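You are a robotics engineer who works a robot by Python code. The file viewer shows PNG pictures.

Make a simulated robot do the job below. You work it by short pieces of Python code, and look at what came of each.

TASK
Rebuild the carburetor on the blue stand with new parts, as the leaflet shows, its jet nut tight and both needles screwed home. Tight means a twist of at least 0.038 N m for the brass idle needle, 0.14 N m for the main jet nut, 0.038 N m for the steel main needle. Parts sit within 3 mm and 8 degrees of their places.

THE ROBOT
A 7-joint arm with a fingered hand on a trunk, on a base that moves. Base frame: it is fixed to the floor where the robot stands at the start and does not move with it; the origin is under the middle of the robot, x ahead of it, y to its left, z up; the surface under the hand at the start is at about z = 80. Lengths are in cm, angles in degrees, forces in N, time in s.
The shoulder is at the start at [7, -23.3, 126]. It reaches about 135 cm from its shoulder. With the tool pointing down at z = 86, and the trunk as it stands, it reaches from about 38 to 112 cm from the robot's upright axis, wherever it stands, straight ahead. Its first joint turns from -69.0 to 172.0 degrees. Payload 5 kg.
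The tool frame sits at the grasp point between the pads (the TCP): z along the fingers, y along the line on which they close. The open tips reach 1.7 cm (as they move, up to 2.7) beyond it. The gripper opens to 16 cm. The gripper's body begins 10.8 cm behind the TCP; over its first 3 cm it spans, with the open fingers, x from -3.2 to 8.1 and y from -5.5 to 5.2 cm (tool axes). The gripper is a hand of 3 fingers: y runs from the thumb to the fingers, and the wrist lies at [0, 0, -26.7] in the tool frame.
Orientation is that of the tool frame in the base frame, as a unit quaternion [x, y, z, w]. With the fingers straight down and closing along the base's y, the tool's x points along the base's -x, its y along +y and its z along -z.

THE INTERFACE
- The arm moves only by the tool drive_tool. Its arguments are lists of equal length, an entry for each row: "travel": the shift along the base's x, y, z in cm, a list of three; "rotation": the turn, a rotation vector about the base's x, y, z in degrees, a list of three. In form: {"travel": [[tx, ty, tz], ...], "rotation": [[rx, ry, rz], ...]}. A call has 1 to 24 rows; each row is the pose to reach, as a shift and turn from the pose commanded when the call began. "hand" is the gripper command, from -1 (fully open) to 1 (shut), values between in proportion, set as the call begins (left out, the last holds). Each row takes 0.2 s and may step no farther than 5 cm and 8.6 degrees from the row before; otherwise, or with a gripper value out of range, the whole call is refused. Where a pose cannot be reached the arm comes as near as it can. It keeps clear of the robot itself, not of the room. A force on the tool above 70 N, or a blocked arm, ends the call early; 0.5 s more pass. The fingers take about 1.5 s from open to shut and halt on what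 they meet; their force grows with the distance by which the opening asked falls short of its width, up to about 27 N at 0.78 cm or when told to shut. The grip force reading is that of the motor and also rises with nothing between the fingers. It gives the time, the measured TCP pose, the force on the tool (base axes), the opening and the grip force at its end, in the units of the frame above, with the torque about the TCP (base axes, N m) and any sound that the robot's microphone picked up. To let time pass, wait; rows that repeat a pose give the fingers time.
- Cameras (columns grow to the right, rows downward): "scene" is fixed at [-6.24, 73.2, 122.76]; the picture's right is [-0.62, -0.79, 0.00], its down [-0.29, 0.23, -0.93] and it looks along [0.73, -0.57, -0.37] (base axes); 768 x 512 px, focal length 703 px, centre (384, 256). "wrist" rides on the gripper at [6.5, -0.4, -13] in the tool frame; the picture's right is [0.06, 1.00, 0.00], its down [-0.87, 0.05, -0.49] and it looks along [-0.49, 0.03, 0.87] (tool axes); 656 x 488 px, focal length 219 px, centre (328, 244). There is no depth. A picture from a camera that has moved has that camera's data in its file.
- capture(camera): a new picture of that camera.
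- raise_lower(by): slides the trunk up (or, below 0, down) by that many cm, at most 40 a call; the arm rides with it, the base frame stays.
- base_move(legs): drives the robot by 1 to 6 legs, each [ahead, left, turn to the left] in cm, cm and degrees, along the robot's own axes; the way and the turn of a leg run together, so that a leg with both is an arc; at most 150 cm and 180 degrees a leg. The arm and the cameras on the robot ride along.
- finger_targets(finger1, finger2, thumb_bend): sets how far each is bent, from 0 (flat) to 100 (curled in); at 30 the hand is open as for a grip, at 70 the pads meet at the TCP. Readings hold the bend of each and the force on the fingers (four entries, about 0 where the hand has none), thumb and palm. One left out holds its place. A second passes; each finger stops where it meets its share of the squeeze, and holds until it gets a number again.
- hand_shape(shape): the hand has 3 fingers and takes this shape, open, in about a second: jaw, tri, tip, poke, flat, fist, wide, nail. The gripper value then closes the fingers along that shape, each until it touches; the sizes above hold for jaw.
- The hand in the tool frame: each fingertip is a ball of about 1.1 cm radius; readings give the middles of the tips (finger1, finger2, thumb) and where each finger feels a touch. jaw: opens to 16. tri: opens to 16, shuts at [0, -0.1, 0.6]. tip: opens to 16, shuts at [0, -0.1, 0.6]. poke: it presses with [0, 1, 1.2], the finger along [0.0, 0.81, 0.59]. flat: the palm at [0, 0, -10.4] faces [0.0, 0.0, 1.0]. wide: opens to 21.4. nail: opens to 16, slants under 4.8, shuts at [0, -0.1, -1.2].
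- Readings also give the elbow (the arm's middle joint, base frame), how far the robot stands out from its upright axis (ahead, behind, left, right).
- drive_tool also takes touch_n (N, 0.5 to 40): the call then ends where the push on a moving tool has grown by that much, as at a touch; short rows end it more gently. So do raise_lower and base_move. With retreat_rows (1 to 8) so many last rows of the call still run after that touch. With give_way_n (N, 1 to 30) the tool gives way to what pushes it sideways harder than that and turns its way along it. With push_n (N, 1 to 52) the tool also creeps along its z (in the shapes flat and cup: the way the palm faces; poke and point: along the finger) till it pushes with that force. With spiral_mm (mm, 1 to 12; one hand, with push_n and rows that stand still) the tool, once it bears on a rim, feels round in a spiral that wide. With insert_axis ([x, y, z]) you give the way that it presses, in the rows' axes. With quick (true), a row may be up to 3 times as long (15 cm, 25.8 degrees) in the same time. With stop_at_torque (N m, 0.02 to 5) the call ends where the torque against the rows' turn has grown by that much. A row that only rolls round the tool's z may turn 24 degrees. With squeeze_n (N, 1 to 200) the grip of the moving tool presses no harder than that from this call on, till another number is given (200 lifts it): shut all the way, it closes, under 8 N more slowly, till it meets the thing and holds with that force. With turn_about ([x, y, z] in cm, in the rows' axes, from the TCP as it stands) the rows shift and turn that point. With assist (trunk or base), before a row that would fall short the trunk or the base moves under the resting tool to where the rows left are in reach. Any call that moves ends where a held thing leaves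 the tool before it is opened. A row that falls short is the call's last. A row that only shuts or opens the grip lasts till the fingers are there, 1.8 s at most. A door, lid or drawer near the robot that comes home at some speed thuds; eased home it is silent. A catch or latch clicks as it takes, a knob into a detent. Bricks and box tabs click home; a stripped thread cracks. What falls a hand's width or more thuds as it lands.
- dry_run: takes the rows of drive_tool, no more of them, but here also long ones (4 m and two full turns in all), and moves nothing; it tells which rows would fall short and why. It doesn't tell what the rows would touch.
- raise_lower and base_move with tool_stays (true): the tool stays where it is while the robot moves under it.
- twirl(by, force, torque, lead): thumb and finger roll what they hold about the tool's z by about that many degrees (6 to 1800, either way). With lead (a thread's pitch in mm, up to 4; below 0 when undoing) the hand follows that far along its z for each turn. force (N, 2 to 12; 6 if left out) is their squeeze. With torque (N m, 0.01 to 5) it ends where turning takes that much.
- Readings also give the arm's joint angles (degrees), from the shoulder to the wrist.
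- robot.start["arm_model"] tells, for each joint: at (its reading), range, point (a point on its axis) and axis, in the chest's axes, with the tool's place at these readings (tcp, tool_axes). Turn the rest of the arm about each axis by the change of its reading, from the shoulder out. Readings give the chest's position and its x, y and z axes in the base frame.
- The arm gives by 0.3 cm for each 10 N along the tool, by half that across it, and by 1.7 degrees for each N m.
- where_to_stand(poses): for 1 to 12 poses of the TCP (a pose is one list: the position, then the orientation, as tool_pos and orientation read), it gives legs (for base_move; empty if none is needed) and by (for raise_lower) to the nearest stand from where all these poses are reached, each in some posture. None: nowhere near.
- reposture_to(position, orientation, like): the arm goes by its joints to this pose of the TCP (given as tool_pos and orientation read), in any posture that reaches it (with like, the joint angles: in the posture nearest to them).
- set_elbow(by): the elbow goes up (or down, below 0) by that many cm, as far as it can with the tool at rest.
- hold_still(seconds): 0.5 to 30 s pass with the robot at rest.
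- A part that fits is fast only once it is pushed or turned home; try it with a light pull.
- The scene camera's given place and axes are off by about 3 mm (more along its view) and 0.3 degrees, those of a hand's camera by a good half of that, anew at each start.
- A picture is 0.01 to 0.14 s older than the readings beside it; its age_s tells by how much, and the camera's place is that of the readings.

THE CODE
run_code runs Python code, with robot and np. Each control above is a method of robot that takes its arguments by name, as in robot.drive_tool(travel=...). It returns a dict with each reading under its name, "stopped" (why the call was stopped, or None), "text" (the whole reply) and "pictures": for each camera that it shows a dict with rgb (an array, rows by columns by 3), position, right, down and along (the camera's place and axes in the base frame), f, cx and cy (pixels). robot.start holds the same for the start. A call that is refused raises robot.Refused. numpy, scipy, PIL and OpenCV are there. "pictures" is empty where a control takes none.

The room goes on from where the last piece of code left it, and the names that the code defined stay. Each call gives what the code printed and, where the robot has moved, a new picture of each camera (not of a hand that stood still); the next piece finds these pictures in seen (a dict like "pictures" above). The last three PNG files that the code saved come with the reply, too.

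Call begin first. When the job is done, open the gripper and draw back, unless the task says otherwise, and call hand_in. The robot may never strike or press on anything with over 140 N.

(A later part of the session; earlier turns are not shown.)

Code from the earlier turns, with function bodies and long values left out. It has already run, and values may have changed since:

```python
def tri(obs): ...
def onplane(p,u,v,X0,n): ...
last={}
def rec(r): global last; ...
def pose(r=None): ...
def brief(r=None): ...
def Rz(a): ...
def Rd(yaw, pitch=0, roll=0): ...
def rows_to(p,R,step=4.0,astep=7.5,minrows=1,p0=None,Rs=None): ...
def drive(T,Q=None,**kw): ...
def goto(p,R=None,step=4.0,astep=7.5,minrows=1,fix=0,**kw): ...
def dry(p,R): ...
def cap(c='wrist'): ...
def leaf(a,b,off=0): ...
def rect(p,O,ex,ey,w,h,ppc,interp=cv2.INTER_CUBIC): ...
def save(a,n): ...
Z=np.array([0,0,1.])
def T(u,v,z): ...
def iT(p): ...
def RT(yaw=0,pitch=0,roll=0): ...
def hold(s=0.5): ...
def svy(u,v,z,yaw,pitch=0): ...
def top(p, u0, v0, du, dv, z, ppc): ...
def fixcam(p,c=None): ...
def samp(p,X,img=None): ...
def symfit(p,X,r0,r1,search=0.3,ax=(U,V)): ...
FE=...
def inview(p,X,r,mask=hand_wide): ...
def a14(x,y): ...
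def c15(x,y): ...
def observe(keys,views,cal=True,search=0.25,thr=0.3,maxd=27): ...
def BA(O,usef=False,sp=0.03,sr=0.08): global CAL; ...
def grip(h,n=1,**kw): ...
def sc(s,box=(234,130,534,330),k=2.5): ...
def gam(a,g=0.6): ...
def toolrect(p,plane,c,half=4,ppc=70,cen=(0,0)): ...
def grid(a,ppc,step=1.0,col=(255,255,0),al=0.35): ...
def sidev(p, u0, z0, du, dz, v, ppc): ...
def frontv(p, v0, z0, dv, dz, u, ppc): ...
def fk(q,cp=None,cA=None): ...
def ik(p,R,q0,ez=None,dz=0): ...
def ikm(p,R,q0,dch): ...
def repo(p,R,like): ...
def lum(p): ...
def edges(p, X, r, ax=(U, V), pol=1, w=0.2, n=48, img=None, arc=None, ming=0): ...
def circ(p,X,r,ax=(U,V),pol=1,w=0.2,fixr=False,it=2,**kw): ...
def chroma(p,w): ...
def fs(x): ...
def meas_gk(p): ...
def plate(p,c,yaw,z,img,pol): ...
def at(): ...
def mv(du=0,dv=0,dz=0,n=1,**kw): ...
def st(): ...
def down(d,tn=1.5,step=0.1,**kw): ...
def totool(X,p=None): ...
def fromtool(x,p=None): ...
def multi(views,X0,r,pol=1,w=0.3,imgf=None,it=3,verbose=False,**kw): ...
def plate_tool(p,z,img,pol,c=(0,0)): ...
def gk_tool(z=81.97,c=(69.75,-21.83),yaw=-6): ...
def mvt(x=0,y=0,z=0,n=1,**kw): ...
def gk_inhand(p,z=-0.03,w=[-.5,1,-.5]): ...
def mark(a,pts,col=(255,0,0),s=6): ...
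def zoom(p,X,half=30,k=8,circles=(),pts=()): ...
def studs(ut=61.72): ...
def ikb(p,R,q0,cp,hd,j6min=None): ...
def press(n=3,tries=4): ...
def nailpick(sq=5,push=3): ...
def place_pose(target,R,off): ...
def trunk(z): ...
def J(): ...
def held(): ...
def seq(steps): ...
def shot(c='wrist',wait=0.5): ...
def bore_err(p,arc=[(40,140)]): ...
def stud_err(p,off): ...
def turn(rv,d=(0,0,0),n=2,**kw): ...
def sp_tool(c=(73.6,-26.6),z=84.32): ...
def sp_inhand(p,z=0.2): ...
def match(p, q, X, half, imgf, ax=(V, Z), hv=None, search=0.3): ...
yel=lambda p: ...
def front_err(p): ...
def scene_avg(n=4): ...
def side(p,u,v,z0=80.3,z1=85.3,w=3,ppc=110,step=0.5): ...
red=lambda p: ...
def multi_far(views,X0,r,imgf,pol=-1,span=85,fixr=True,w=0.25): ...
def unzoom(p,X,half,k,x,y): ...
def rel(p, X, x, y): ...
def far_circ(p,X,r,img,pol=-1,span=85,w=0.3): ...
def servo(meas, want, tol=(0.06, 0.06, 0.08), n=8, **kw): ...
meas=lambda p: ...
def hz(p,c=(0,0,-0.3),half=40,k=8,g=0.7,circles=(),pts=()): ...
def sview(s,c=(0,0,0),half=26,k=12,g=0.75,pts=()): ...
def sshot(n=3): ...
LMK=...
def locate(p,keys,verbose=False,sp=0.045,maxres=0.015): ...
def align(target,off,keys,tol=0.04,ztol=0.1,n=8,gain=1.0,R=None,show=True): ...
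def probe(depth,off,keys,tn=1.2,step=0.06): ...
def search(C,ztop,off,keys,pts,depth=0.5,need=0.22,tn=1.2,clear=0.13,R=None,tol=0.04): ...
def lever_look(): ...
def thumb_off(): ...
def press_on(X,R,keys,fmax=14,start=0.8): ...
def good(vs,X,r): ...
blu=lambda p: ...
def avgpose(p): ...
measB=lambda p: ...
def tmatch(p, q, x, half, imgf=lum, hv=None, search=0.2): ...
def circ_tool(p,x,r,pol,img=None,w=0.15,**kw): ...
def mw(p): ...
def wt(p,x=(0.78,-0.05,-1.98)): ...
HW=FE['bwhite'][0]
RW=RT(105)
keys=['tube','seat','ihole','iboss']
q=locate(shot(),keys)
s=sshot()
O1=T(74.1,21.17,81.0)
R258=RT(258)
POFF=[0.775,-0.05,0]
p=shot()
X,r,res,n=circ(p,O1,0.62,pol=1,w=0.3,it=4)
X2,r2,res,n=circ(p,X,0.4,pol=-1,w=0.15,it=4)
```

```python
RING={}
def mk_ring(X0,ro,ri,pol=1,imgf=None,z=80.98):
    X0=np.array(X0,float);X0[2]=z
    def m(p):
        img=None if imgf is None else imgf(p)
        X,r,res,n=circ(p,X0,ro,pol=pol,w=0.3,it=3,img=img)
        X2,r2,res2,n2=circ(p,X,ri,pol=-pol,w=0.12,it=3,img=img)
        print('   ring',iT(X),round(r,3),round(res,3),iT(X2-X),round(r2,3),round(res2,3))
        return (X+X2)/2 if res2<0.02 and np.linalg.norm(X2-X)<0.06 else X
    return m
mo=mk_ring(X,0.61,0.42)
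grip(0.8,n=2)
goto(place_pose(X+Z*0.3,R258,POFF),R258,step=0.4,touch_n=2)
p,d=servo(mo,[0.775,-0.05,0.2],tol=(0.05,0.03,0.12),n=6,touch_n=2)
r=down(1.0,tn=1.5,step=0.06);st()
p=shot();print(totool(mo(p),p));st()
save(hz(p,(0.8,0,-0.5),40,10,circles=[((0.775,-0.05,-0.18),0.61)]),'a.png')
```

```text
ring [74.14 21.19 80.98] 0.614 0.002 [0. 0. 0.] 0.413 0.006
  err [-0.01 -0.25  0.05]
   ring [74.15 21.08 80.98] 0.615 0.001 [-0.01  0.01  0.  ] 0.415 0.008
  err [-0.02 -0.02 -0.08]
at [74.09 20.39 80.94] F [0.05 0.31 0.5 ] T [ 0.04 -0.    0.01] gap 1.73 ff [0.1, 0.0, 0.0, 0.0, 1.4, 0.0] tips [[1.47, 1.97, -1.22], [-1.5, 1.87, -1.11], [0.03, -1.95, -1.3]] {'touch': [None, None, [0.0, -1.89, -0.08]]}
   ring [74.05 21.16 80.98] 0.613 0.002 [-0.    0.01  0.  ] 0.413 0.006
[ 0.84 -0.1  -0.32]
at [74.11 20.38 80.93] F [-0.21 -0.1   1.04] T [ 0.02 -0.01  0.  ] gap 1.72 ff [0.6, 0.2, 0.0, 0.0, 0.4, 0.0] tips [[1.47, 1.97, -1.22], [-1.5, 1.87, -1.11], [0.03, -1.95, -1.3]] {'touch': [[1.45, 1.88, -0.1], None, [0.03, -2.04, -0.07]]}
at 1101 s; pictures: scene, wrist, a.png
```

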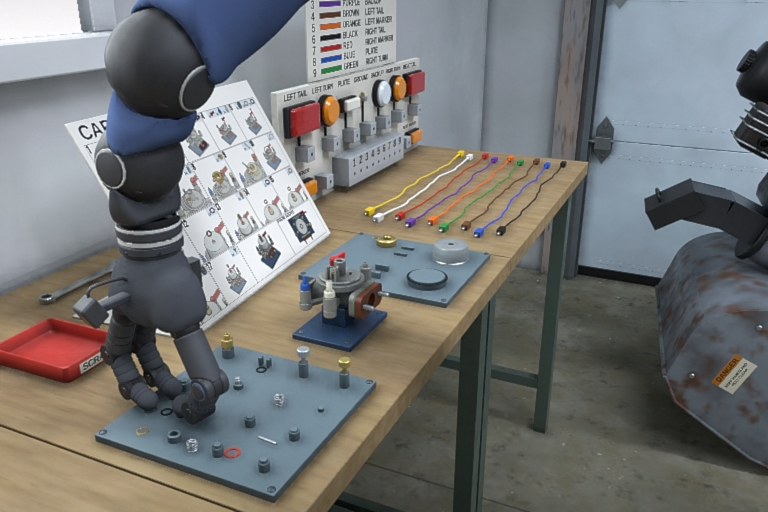

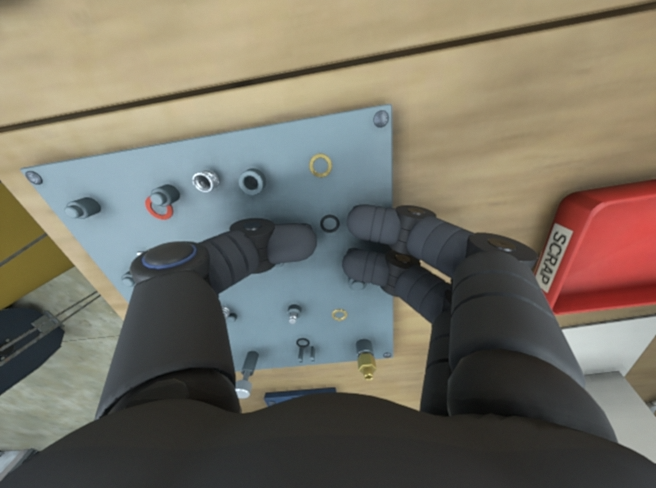

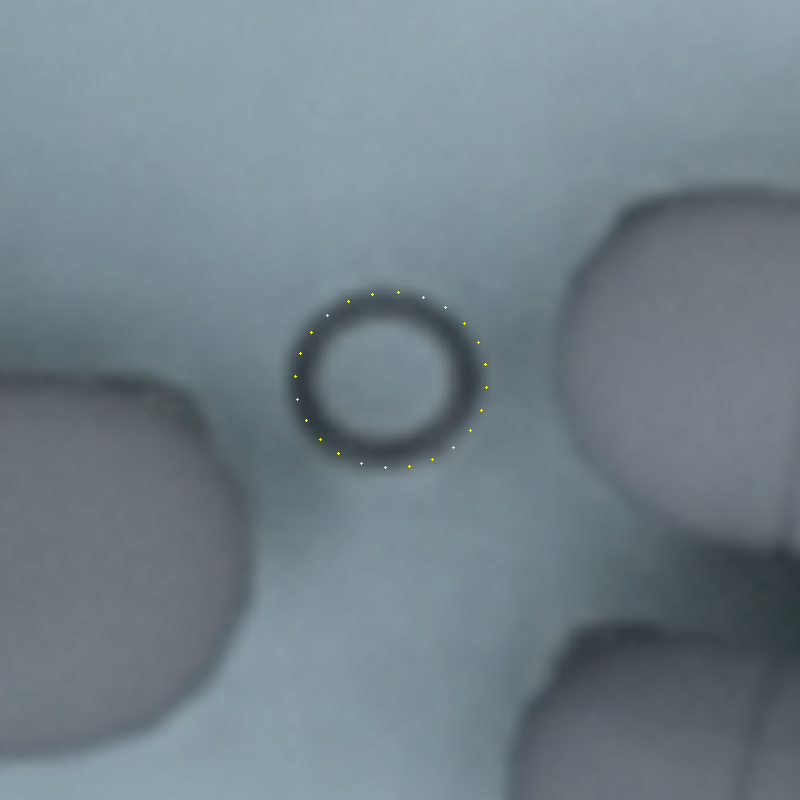

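```python
def ringtool(p,x,ro,ri,pol=1,img=None):
    a=circ_tool(p,list(x),ri,-pol,img=img,w=0.14,fixr=True);return a
press(2.5);st();ims=[]
for h in [0.88,0.93,0.97]:
    r=drive([[0,0,0]]*3,hand=h,squeeze_n=4,push_n=2.5);p=shot();st();print(h,ringtool(p,(0.775,-0.05,-0.18),.61,.42))
    ims.append(hz(p,(0.8,0,-0.5),22,10,circles=[((0.775,-0.05,-0.18),0.61)]))
save(np.hstack(ims),'a.png')
```

```text
at [74.05 20.38 80.92] F [0.3  0.07 2.17] T [-0.    0.04 -0.01] gap 1.65 ff [0.3, 0.3, 0.0, 0.0, 2.7, 0.1] tips [[1.48, 1.84, -1.21], [-1.5, 1.87, -1.11], [0.03, -1.95, -1.3]] {'touch': [None, [-1.5, 1.89, -0.15], [0.01, -2.03, -0.09]]}
at [73.99 20.44 80.6 ] F [ 0.02 -0.17  0.43] T [ 0.02  0.02 -0.06] gap 1.12 ff [0.0, 0.0, 0.0, 0.0, 0.5, 0.0] tips [[1.46, 1.56, -1.36], [-1.5, 1.46, -1.31], [0.04, -1.6, -1.32]] {'touch': [None, None, [0.05, -1.55, -0.16]]}
0.88 (array([ 0.81, -0.02, -0.18]), np.float64(0.42), np.float64(0.007))
at [74.02 20.41 80.57] F [-0.55 -0.26  3.66] T [-0.02 -0.01 -0.02] gap 0.69 ff [2.6, 0.4, 0.0, 0.0, 2.3, 0.0] tips [[1.47, 1.26, -1.28], [-1.56, 1.37, -1.28], [-0.03, -1.35, -1.38]] {'touch': [[1.33, 1.05, -0.26], [-1.52, 1.4, -0.27], [0.3, -0.98, -0.34]]}
0.93 (array([ 0.82,  0.02, -0.18]), np.float64(0.419), np.float64(0.013))
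at [74.11 20.22 80.74] F [0.37 0.36 1.38] T [ 0.05 -0.04 -0.01] gap 0.6 ff [2.9, 0.1, 0.0, 0.0, 1.4, 0.0] tips [[1.46, 1.34, -1.37], [-1.48, 1.24, -1.28], [-0.03, -1.32, -1.41]] {'touch': [[1.15, 0.95, -0.26], None, [0.72, -0.51, -0.33]]}
0.97 (array([ 0.82,  0.04, -0.18]), np.float64(0.42), np.float64(0.008))
at 1107 s; pictures: scene, wrist, a.png
```

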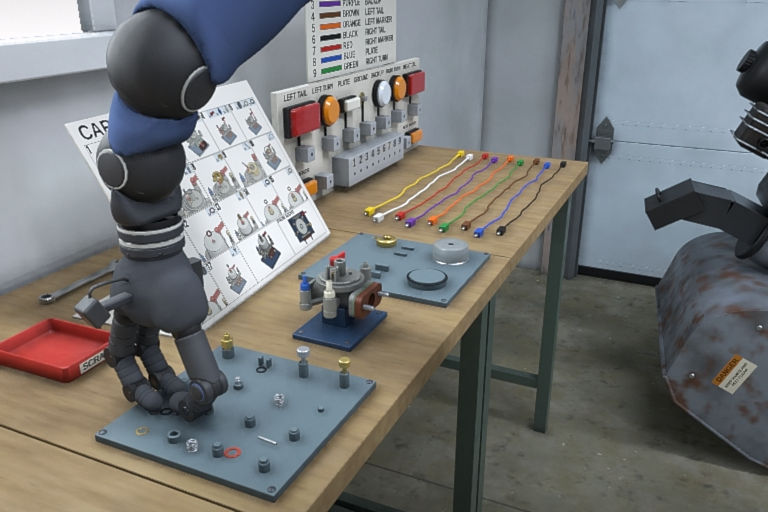

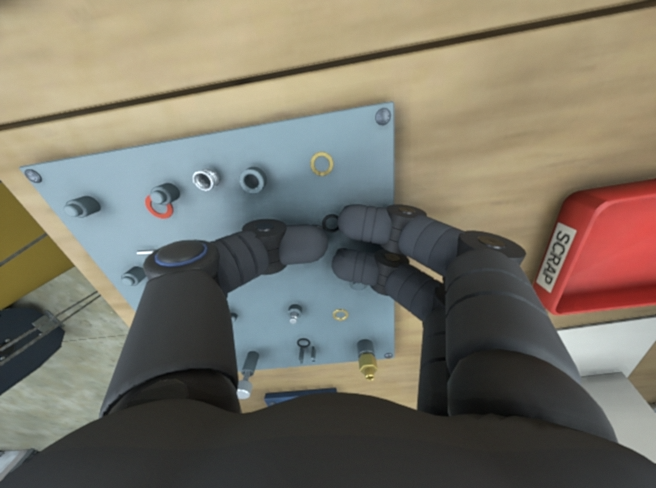

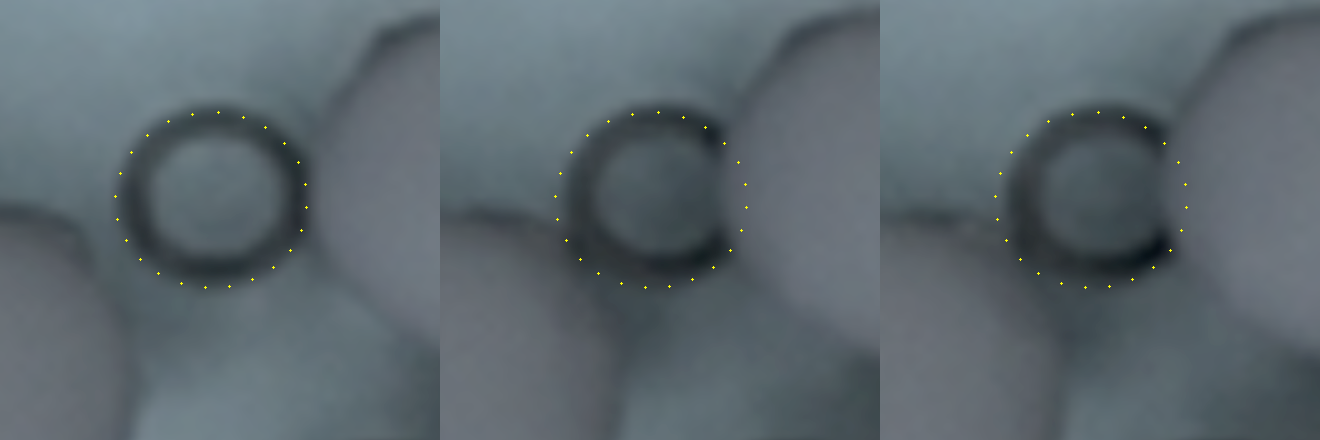

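```python
ims=[]
for k in range(3):
    r=drive([Z*0.1*(i+1) for i in range(4)]);p=shot();print(r['stopped'],ringtool(p,(0.88,0.03,-0.33),.61,.42));st()
    ims.append(hz(p,(0.8,0,-0.5),22,10,circles=[((0.88,0.03,-0.33),0.61)]))
    if r['stopped']: break
hold(5);p=shot();print(ringtool(p,(0.88,0.03,-0.33),.61,.42));st()
save(np.hstack(ims),'a.png')
```

```text
None (array([ 0.92,  0.03, -0.33]), np.float64(0.419), np.float64(0.021))
at [74.12 20.34 81.05] F [-0.21 -0.15  0.11] T [-0.02  0.01  0.  ] gap 0.44 ff [1.9, 0.0, 0.1, 0.0, 1.9, 0.0] tips [[1.48, 1.28, -1.18], [-1.48, 1.24, -1.28], [-0.03, -1.32, -1.41]] {'touch': [[0.9, 0.62, -0.27], None, [0.73, -0.51, -0.17]]}
None (array([ 0.96,  0.06, -0.33]), np.float64(0.419), np.float64(0.015))
at [74.09 20.42 81.47] F [-0.    0.06  0.09] T [-0.01  0.   -0.01] gap 0.38 ff [2.2, 0.0, 0.1, 0.0, 2.3, 0.0] tips [[1.51, 1.32, -1.1], [-1.45, 1.08, -1.25], [-0.07, -1.31, -1.23]] {'touch': [[0.85, 0.66, -0.23], None, [0.74, -0.51, -0.16]]}
None (array([ 0.94,  0.06, -0.33]), np.float64(0.419), np.float64(0.022))
at [74.12 20.44 81.67] F [-0.2   0.02 -0.24] T [0.05 0.05 0.04] gap 0.38 ff [2.3, 0.1, 0.0, 0.0, 2.3, 0.1] tips [[1.51, 1.32, -1.1], [-1.45, 1.08, -1.25], [-0.07, -1.31, -1.23]] {'touch': [[0.9, 0.64, -0.21], None, [0.66, -0.54, -0.14]]}
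(array([ 0.95,  0.06, -0.33]), np.float64(0.419), np.float64(0.017))
at [74.09 20.41 81.67] F [-0.14 -0.5   0.35] T [0.02 0.01 0.01] gap 0.38 ff [2.3, 0.0, 0.0, 0.0, 2.2, 0.0] tips [[1.51, 1.32, -1.1], [-1.45, 1.08, -1.25], [-0.07, -1.31, -1.23]] {'touch': [[0.93, 0.6, -0.21], None, [0.68, -0.52, -0.19]]}
at 1117 s; pictures: scene, wrist, a.png
```

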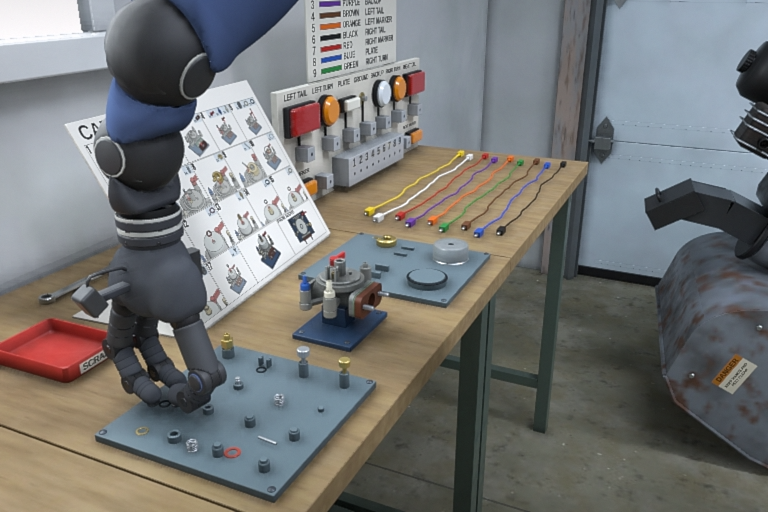

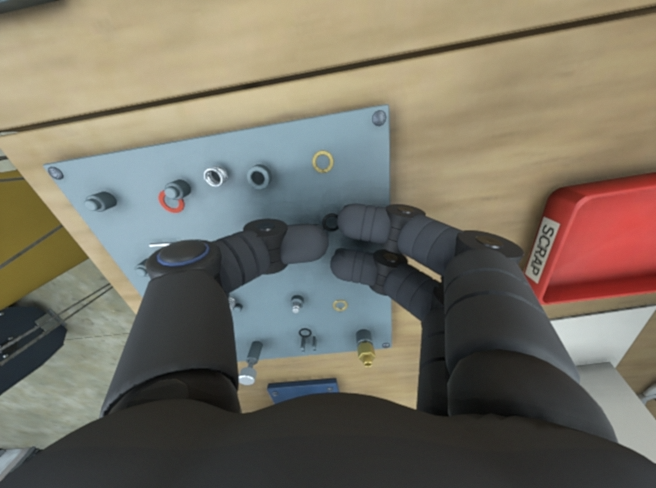

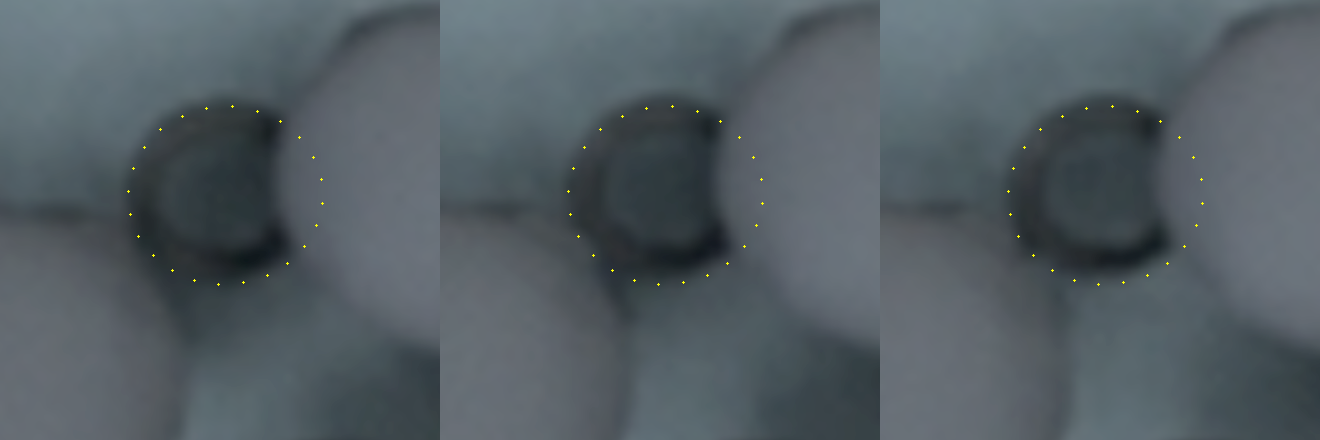

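```python
IH=FE['ihole'][0];print(iT(IH),iT(FE['iboss'][0]),{k:LMK[k] for k in LMK})
R210=RT(210);OOFF=[0.88,0.06,-0.19]
mv(dz=10.5,n=12)
r=goto(place_pose(IH+Z*4.5,R210,OOFF),R210,step=1.2,astep=2.5);st()
p=shot();print(ringtool(p,OOFF,.61,.42))
keys=['tube','seat','ihole','iboss']
q=locate(p,keys,verbose=True)
r=goto(place_pose(IH+Z*1.2,R210,OOFF),R210,step=0.5,touch_n=2);st()
p=shot();print(ringtool(p,OOFF,.61,.42))
q=locate(p,keys,verbose=True)
print(iT(IH-fromtool(OOFF,q)))
save(hz(q,(0.8,0,0),28,14,circles=[(totool(IH,q),0.36),(OOFF,0.61)]),'a.png')
```

```text
[ 66.64 -10.02  87.52] [ 66.64 -10.    86.86] {'tube': (0.44, 1), 'seat': (0.29, 1), 'bwhite': (0.35, 1), 'bblue': (0.24, 1), 'ihole': (0.28, 1), 'iboss': (0.79, -1), 'lboss': (0.667, -1)}
at [ 65.81 -10.45  91.77] F [ 0.49 -0.59 -0.1 ] T [-0.03 -0.04  0.  ] gap 0.38 ff [2.3, 0.0, 0.0, 0.0, 2.4, 0.0] tips [[1.51, 1.32, -1.1], [-1.45, 1.08, -1.25], [-0.07, -1.31, -1.23]] {'touch': [[0.89, 0.62, -0.21], None, [0.66, -0.53, -0.17]]}
(array([ 0.88,  0.02, -0.19]), np.float64(0.42), np.float64(0.007))
    tube [0.11, -0.017, 0.0] 0.46 0.011 48
    seat [0.095, -0.025, 0.0] 0.283 0.009 48
    ihole [0.07, -0.04, 0.0] 0.271 0.01 48
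    iboss [0.084, -0.023, 0.0] 0.777 0.01 48
at [ 65.77 -10.38  88.55] F [ 0.36  0.27 -0.7 ] T [0.01 0.03 0.  ] gap 0.38 ff [2.2, 0.0, 0.0, 0.0, 2.4, 0.0] tips [[1.51, 1.32, -1.1], [-1.45, 1.08, -1.25], [-0.07, -1.31, -1.23]] {'touch': [[0.94, 0.62, -0.18], None, [0.72, -0.5, -0.18]]}
(array([ 0.87,  0.02, -0.19]), np.float64(0.42), np.float64(0.007))
    tube [-0.049, 0.064, 0.0] 0.482 0.011 48
    seat [-0.079, 0.059, 0.0] 0.314 0.005 48
    ihole [-0.077, 0.021, 0.0] 0.278 0.01 46
    iboss [-0.02, 0.041, 0.0] 0.757 0.014 30
[ 0.   -0.04 -1.27]
at 1129 s; pictures: scene, wrist, a.png
```

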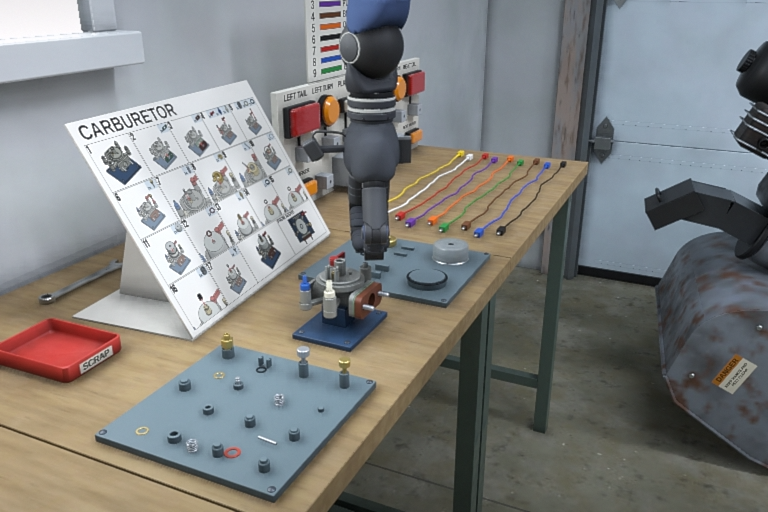

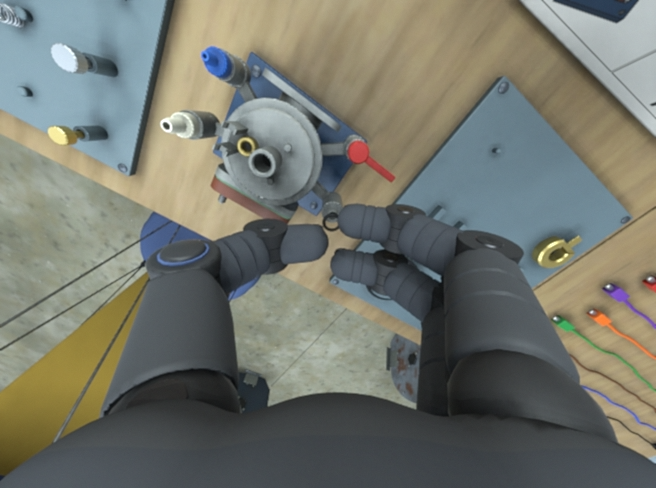

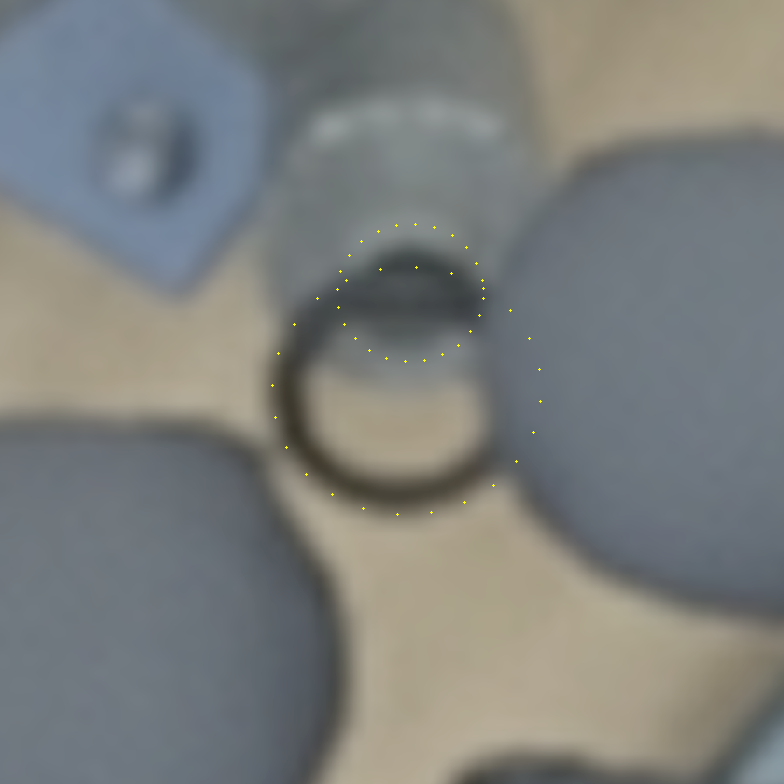

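```python
OOFF=[0.86,0.02,-0.19]
keys=['tube','seat']
def ellfit(p,x,r,pol,img=None,w=0.14,arc=None):
    # pose of a ring in the hand: centre x,y and tilts about tool x,y
    M=p['tool'][1].as_matrix();X=fromtool(x,p)
    E,g=edges(p,X,r,(M[:,0],M[:,1]),pol,w,img=img)
    return E,g
q,d=align(IH+Z*0.25,OOFF,keys,tol=0.03,ztol=0.06,n=6,R=R210)
locate(q,['tube','seat','ihole','bwhite'],verbose=True)
save(np.hstack([hz(q,(0.8,0,0),20,18),hz(q,(0.8,0,0),20,18,circles=[(totool(IH,q),0.28),(OOFF,0.61),(totool(FE['iboss'][0],q),0.79)])]),'a.png')
```

```text
err [0.038, -0.068, -1.034] 2
  err [-0.09, 0.006, -0.002] 2
  err [0.094, 0.004, 0.049] 2
  err [-0.019, 0.034, -0.093] 2
  err [-0.07, 0.032, -0.035] 2
  err [0.038, -0.033, 0.127] 2
    tube [0.016, 0.001, 0.0] 0.472 0.011 48
    seat [-0.033, -0.002, 0.0] 0.32 0.001 48
    ihole [-0.022, 0.019, 0.0] 0.26 0.011 47
    bwhite [0.054, 0.044, 0.0] 0.399 0.053 33
at 1135 s; pictures: scene, wrist, a.png
```

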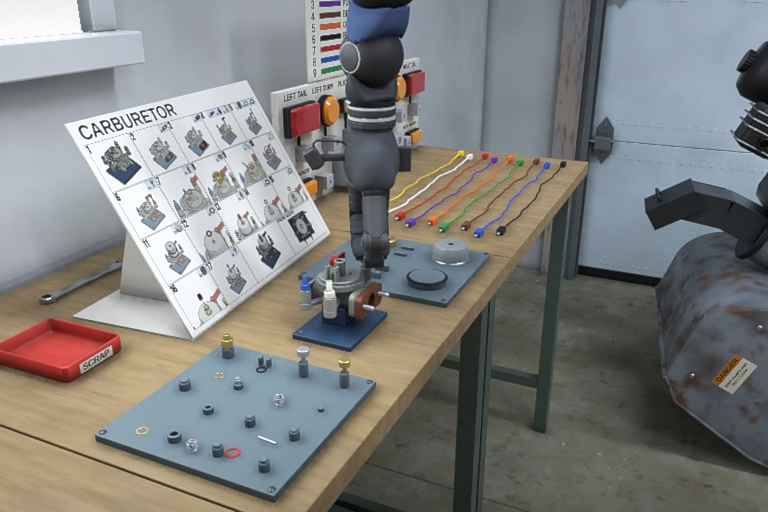

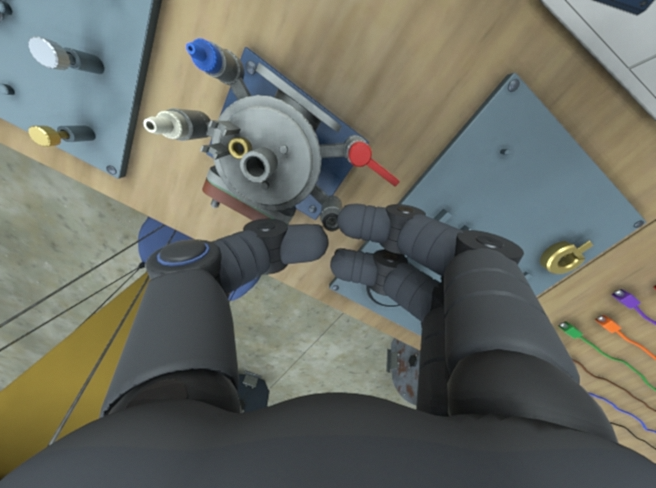

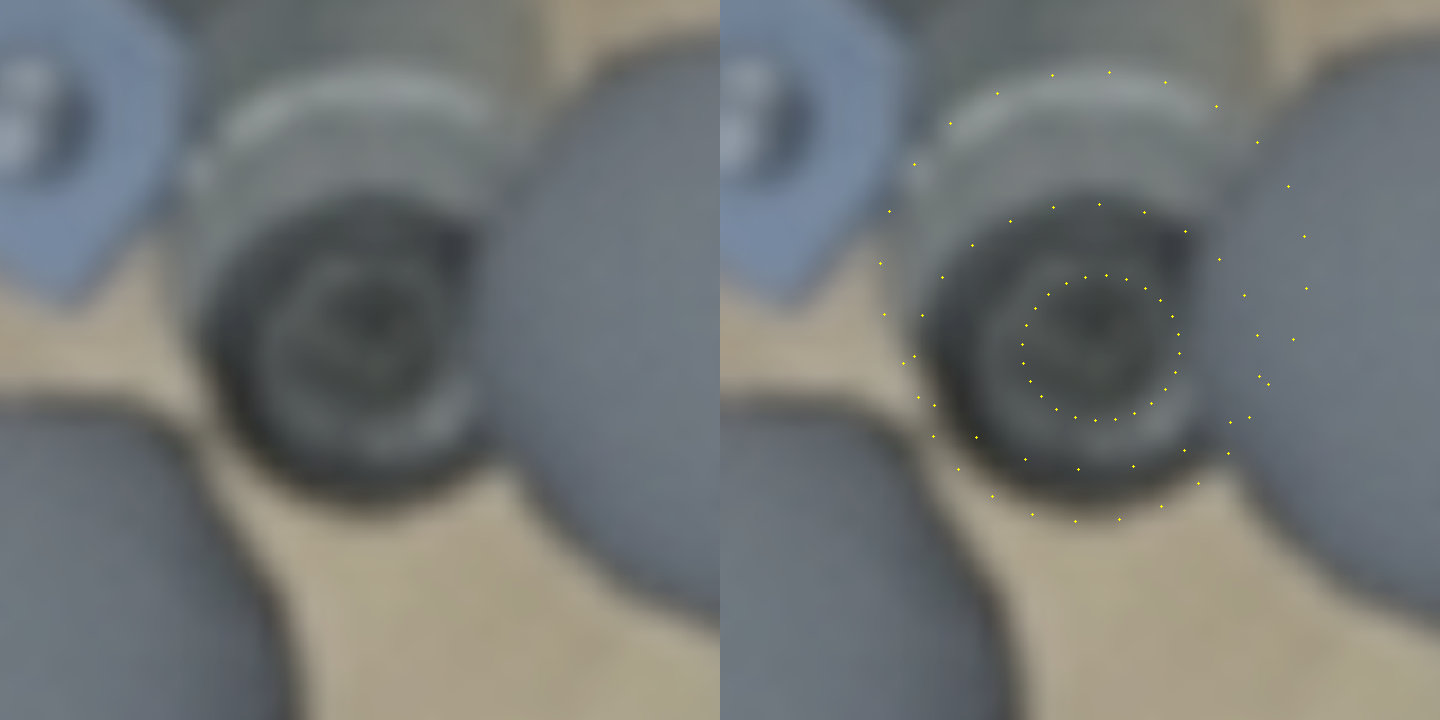

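```python
ims=[]
for k in range(2):
    q,X=probe(0.25,OOFF,keys,tn=1.0,step=0.05);st()
    ims.append(hz(q,(0.8,0,0),20,18,circles=[(totool(IH,q),0.28),(OOFF,0.61)]))
    if last['mean force'][2]>1: break
save(np.hstack(ims),'a.png')
```

```text
probe TOUCH [66.55, -9.945, 87.39] F [ 0.8  -1.28  0.37] ff [3.1, 0.1, 0.1, 0.1, 2.0, 0.0]
at [ 65.75 -10.45  87.14] F [ 0.8  -1.28  0.37] T [ 0.01  0.   -0.02] gap 0.38 ff [3.1, 0.1, 0.1, 0.1, 2.0, 0.0] tips [[1.43, 1.42, -1.08], [-1.45, 1.08, -1.25], [-0.07, -1.31, -1.23]] {'touch': [[0.94, 0.63, -0.23], None, [0.65, -0.52, -0.28]]}
probe free [66.557, -10.012, 87.212] F [ 0.43 -0.51 -0.26] ff [3.5, 0.0, 0.1, 0.1, 3.1, 0.0]
at [ 65.83 -10.54  87.05] F [ 0.43 -0.51 -0.26] T [ 0.02 -0.01 -0.01] gap 0.41 ff [3.5, 0.0, 0.1, 0.1, 3.1, 0.0] tips [[1.52, 1.29, -1.15], [-1.45, 1.08, -1.25], [-0.07, -1.31, -1.23]] {'touch': [[0.87, 0.57, -0.17], None, [0.7, -0.5, -0.19]]}
at 1139 s; pictures: scene, wrist, a.png
```

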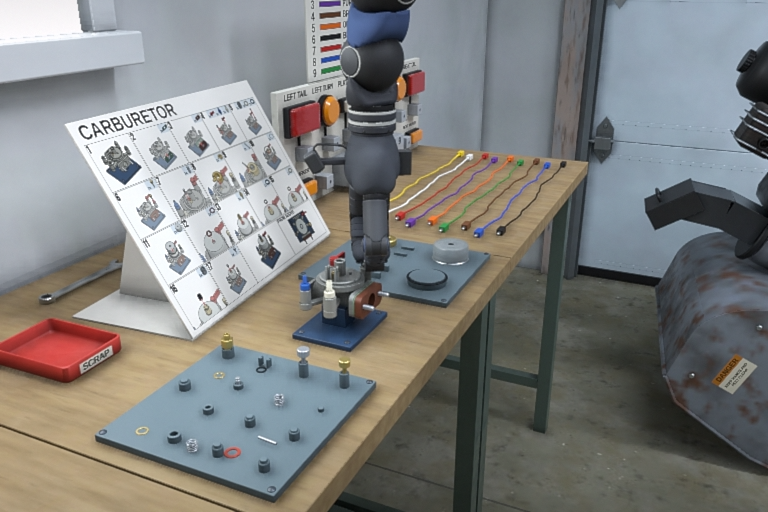

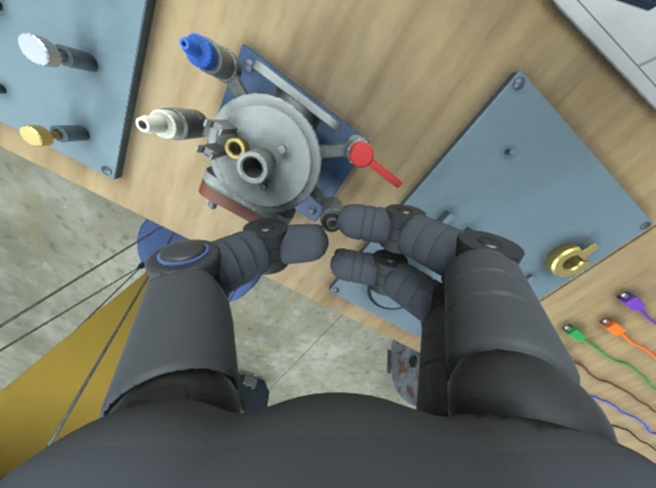

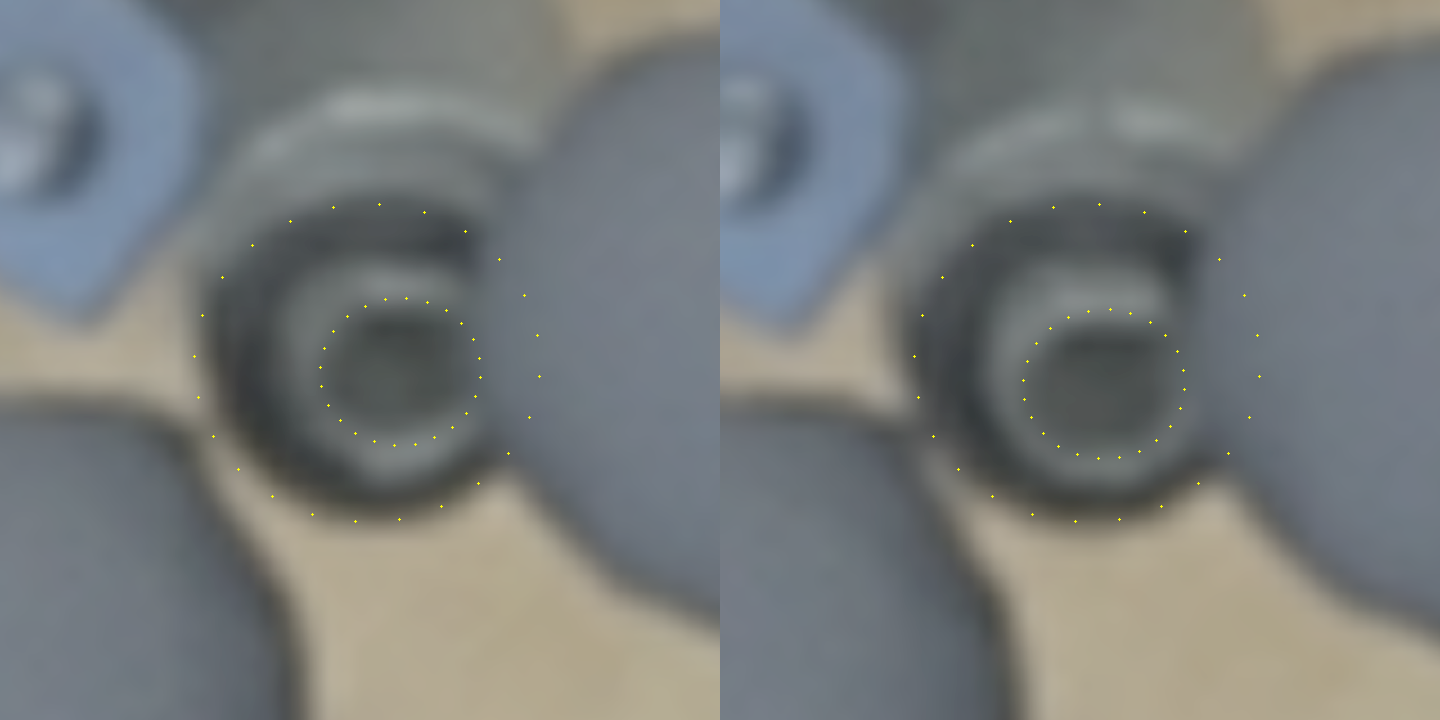

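```python
mvt(x=0.02,y=0.03)
q,X=probe(0.3,OOFF,keys,tn=1.2,step=0.05);st()
a=hz(q,(0.8,0,0),20,14)
grip(0.85,n=3);st()
mv(dz=2.5,n=6)
q=locate(shot(),['tube','seat','ihole']);s=sshot()
IB=FE['iboss'][0]
save(np.hstack([a,gam(zoom(q,IB+Z*0.3,20,14,circles=[(IB+Z*0.1,0.61)]),.7),gam(zoom(s,IB+Z*0.3,20,14),0.7)]),'a.png')
```

```text
probe free [66.623, -10.002, 87.021] F [-0.36 -0.56  0.5 ] ff [2.8, 0.0, 0.0, 0.0, 2.4, 0.0]
at [ 66.02 -10.44  86.87] F [-0.36 -0.56  0.5 ] T [ 0.01 -0.   -0.01] gap 0.41 ff [2.8, 0.0, 0.0, 0.0, 2.4, 0.0] tips [[1.52, 1.29, -1.15], [-1.45, 1.08, -1.25], [-0.07, -1.31, -1.23]] {'touch': [[0.88, 0.61, -0.17], None, [0.66, -0.54, -0.19]]}
at [ 65.88 -10.53  86.68] F [-0.27 -0.24  0.17] T [-0.01 -0.03  0.01] gap 1.13 ff [0.0, 0.1, 0.0, 0.2, 0.0, 0.1] tips [[1.55, 1.61, -1.24], [-1.46, 1.66, -1.24], [-0.05, -1.7, -1.35]]
at 1145 s; pictures: scene, wrist, a.png
```

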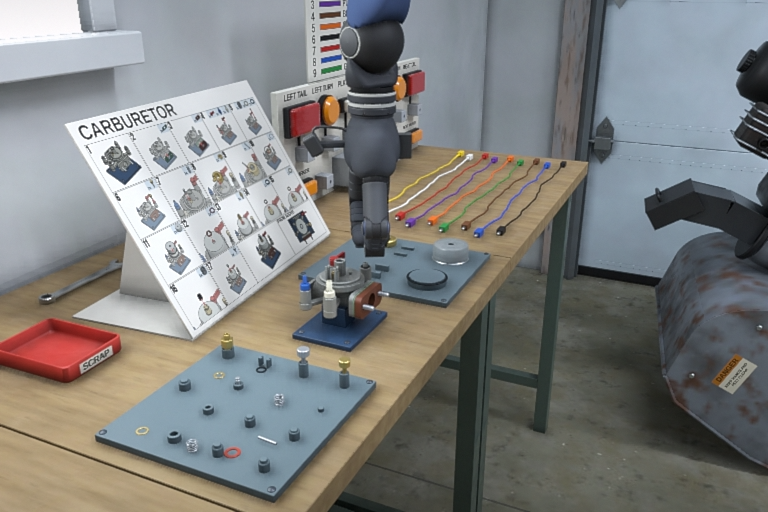

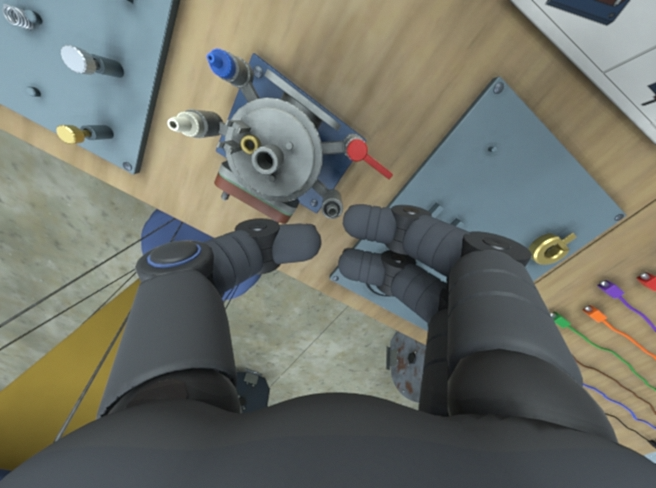

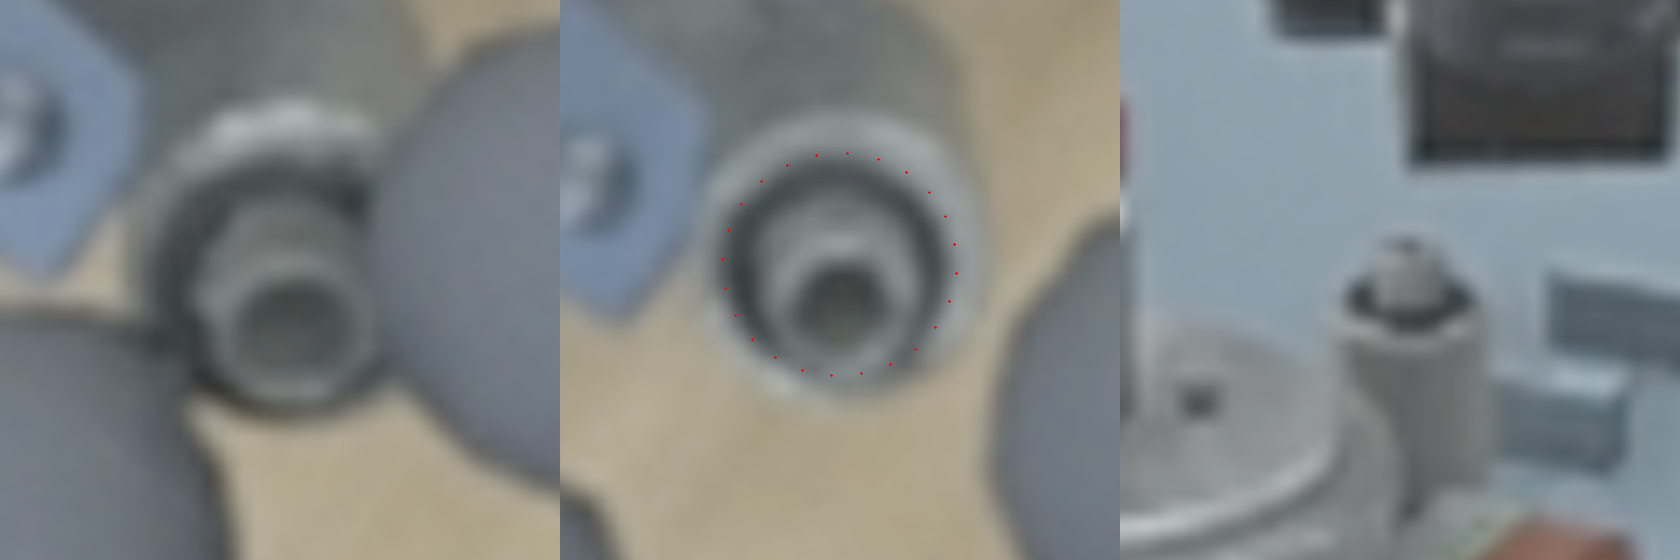

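```python
W1=T(74.1,24.73,80.98)
mv(dz=4,n=3);grip(0.78,n=1)
goto(place_pose(W1+Z*12,R210,POFF),R210,step=3)
goto(place_pose(W1+Z*2.0,R210,POFF),R210,step=2)
p=shot()
X,r,res,n=circ(p,W1,0.7,pol=-1,w=0.3,it=4,img=yel(p));print(iT(X),r,res,n)
X2,r2,res,n=circ(p,X,0.45,pol=1,w=0.15,it=4,img=yel(p));print(iT(X2),r2,res,n)
X3,r3,res,n=circ(p,X,0.7,pol=-1,w=0.15,it=4);print(iT(X3),r3,res,n)
X3,r3,res,n=circ(p,X,0.45,pol=1,w=0.15,it=4);print(iT(X3),r3,res,n)
save(zoom(p,X,50,8,circles=[(X,r),(X2,r2)]),'a.png')
```

```text
[74.01 24.71 80.98] 0.6523943268860349 9.242169973808391e-05 48
[74.02 24.72 80.98] 0.38622585727816156 0.0006200692549681702 48
[74.   24.71 80.98] 0.6259195806641122 0.005772289961021658 48
[74.01 24.72 80.98] 0.4214950178571023 0.006658261687589455 48
at 1152 s; pictures: scene, wrist, a.png
```

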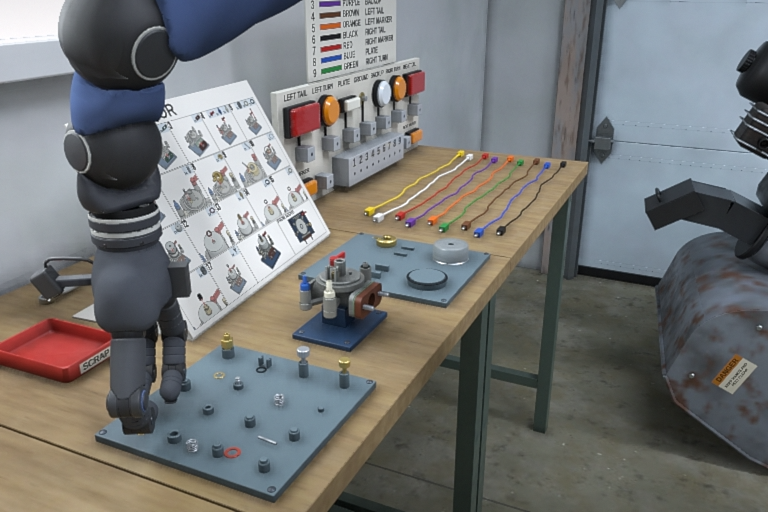

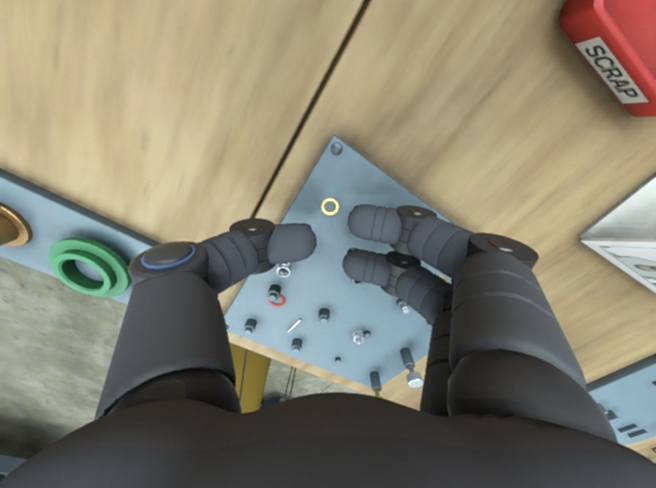

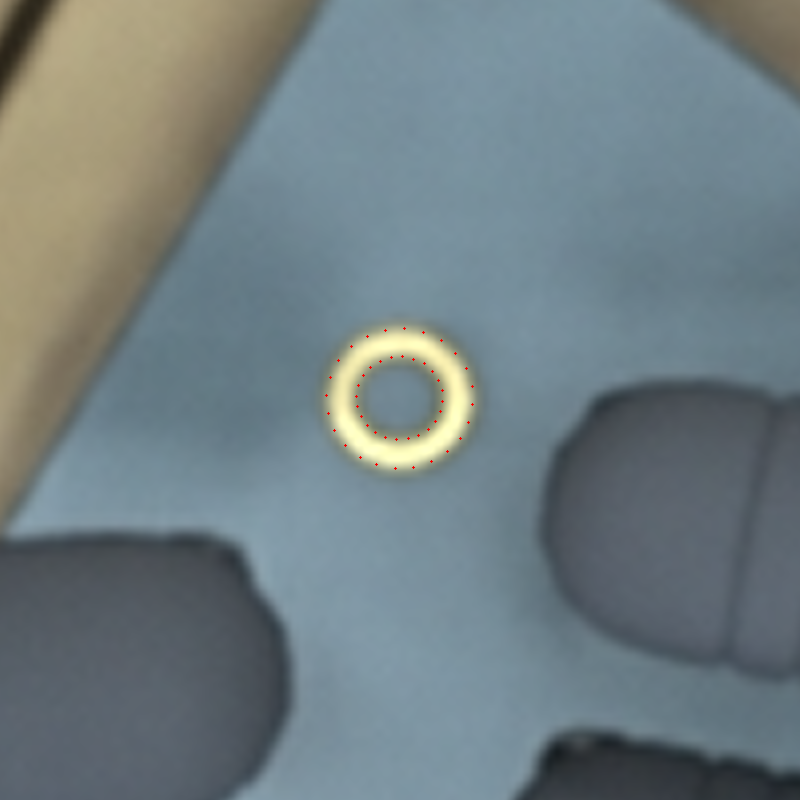

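```python
def ringx(p,x,ro,ri,pol,imgf=None):
    img=None if imgf is None else imgf(p)
    a=circ_tool(p,list(x),ro,pol,img=img,w=0.25,fixr=True);b=circ_tool(p,list(a[0]),ri,-pol,img=img,w=0.12,fixr=True)
    return b[0],a[0],a[2],b[2]
def ring_down(X,R,ro,ri,pol,imgf,want=(0.77,0.0),h0=0.8,zt=-0.17):
    m=mk_ring(X,ro,ri,pol,imgf)
    grip(h0,n=2,squeeze_n=4)
    goto(place_pose(X+Z*0.35,R,[want[0],want[1],0]),R,step=0.4,touch_n=2)
    p,d=servo(m,[want[0],want[1],0.15],tol=(0.05,0.05,0.12),n=5,touch_n=2)
    for it in range(4):
        r=down(1.0,tn=1.3,step=0.06)
        p=shot();x=ringx(p,(want[0],want[1],zt),ro,ri,pol,imgf);print('down',x);st()
        e=x[0][:2]-np.array(want)
        if abs(e[0])<0.035 and abs(e[1])<0.09: break
        if it<3: mv(dz=0.2);mvt(e[0],e[1],0)
    return p
def ring_close(ro,ri,pol,imgf,hs=(0.88,0.93,0.97),push=2.5,z=-0.3):
    press(push);st();ims=[]
    for h in hs:
        r=drive([[0,0,0]]*3,hand=h,squeeze_n=4,push_n=push);p=shot();st();print(h,ringx(p,(0.79,0,z),ro,ri,pol,imgf))
        ims.append(hz(p,(0.8,0,-0.5),22,10,circles=[((0.79,0,z),ro)]))
    return ims
def ring_lift(ro,ri,pol,imgf,z=-0.2,n=2):
    ims=[]
    for k in range(n):
        r=drive([Z*0.1*(i+1) for i in range(4)]);p=shot();print(r['stopped'],ringx(p,(0.79,0,z),ro,ri,pol,imgf));st()
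        ims.append(hz(p,(0.8,0,-0.5),22,10,circles=[((0.79,0,z),ro)]))
        if r['stopped']: break
    return ims
p=ring_down(X,R210,0.65,0.39,-1,yel,want=(0.75,0.0))
ims=ring_close(0.65,0.39,-1,yel)
save(np.hstack(ims),'a.png')
```

```text
ring [74.13 24.68 80.98] 0.646 0.001 [0.01 0.   0.  ] 0.391 0.006
  err [ 0.25  0.04 -0.11]
   ring [74.07 24.68 80.98] 0.648 0.0 [0.01 0.   0.  ] 0.391 0.006
  err [-0.01 -0.02  0.03]
down (array([ 0.67,  0.06, -0.17]), array([ 0.67,  0.06, -0.17]), np.float64(0.001), np.float64(0.005))
at [73.47 24.35 80.76] F [0.11 0.09 0.99] T [0.02 0.04 0.02] gap 1.59 ff [0.1, 0.1, 0.1, 0.0, 1.5, 0.0] tips [[1.51, 1.79, -1.14], [-1.49, 1.78, -1.25], [0.03, -1.96, -1.3]] {'touch': [None, None, [0.01, -1.99, -0.13]]}
down (array([ 0.81, -0.12, -0.17]), array([ 0.81, -0.12, -0.17]), np.float64(0.001), np.float64(0.006))
at [73.61 24.22 80.79] F [0.49 0.01 0.91] T [-0.01 -0.03 -0.07] gap 1.61 ff [0.4, 0.1, 0.0, 0.1, 0.2, 0.0] tips [[1.51, 1.79, -1.14], [-1.49, 1.78, -1.25], [0.03, -1.96, -1.3]] {'touch': [[1.52, 1.87, -0.09], None, None]}
down (array([ 0.72,  0.05, -0.17]), array([ 0.71,  0.05, -0.17]), np.float64(0.001), np.float64(0.0))
at [73.45 24.27 80.7 ] F [-0.25  0.37  1.26] T [ 0.01 -0.02  0.  ] gap 1.67 ff [0.1, 0.0, 0.0, 0.1, 1.6, 0.0] tips [[1.54, 1.83, -1.19], [-1.49, 1.78, -1.25], [-0.02, -2.01, -1.3]] {'touch': [None, None, [-0.04, -1.94, -0.09]]}
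at [73.47 24.27 80.68] F [-0.51  0.16  2.27] T [0.07 0.03 0.  ] gap 1.67 ff [0.0, 0.0, 0.1, 0.1, 3.2, 0.0] tips [[1.54, 1.83, -1.19], [-1.49, 1.78, -1.25], [-0.02, -2.01, -1.3]] {'touch': [None, None, [0.0, -1.98, -0.22]]}
at [73.53 24.41 80.6 ] F [ 0.57 -0.29  1.99] T [0.   0.03 0.  ] gap 0.97 ff [0.4, 1.0, 0.0, 0.0, 0.6, 0.0] tips [[1.46, 1.53, -1.25], [-1.45, 1.45, -1.33], [-0.01, -1.53, -1.41]] {'touch': [[1.53, 1.49, -0.19], [-1.51, 1.42, -0.24], [0.0, -1.49, -0.24]]}
0.88 (array([ 0.68,  0.  , -0.3 ]), array([ 0.67,  0.01, -0.3 ]), np.float64(0.005), np.float64(0.006))
at [73.47 24.42 80.71] F [ 0.28 -0.04  2.59] T [-0.02 -0.04  0.03] gap 0.63 ff [0.6, 0.5, 0.0, 0.0, 1.3, 0.0] tips [[1.5, 1.27, -1.31], [-1.51, 1.23, -1.28], [0.08, -1.38, -1.35]] {'touch': [[1.53, 1.26, -0.34], [-1.57, 1.17, -0.33], [0.05, -1.25, -0.28]]}
0.93 (array([ 0.83, -0.22, -0.3 ]), array([ 0.96, -0.28, -0.3 ]), np.float64(0.043), np.float64(0.023))
at [73.47 24.42 80.71] F [0.49 0.26 2.01] T [-0.   -0.04  0.  ] gap 0.63 ff [0.7, 0.4, 0.1, 0.0, 1.3, 0.1] tips [[1.5, 1.27, -1.31], [-1.51, 1.23, -1.28], [0.06, -1.3, -1.46]] {'touch': [[1.45, 1.3, -0.32], [-1.53, 1.21, -0.31], [-0.01, -1.26, -0.23]]}
0.97 (array([ 0.94, -0.23, -0.3 ]), array([ 0.95, -0.16, -0.3 ]), np.float64(0.139), np.float64(0.025))
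at 1171 s; pictures: scene, wrist, a.png
```

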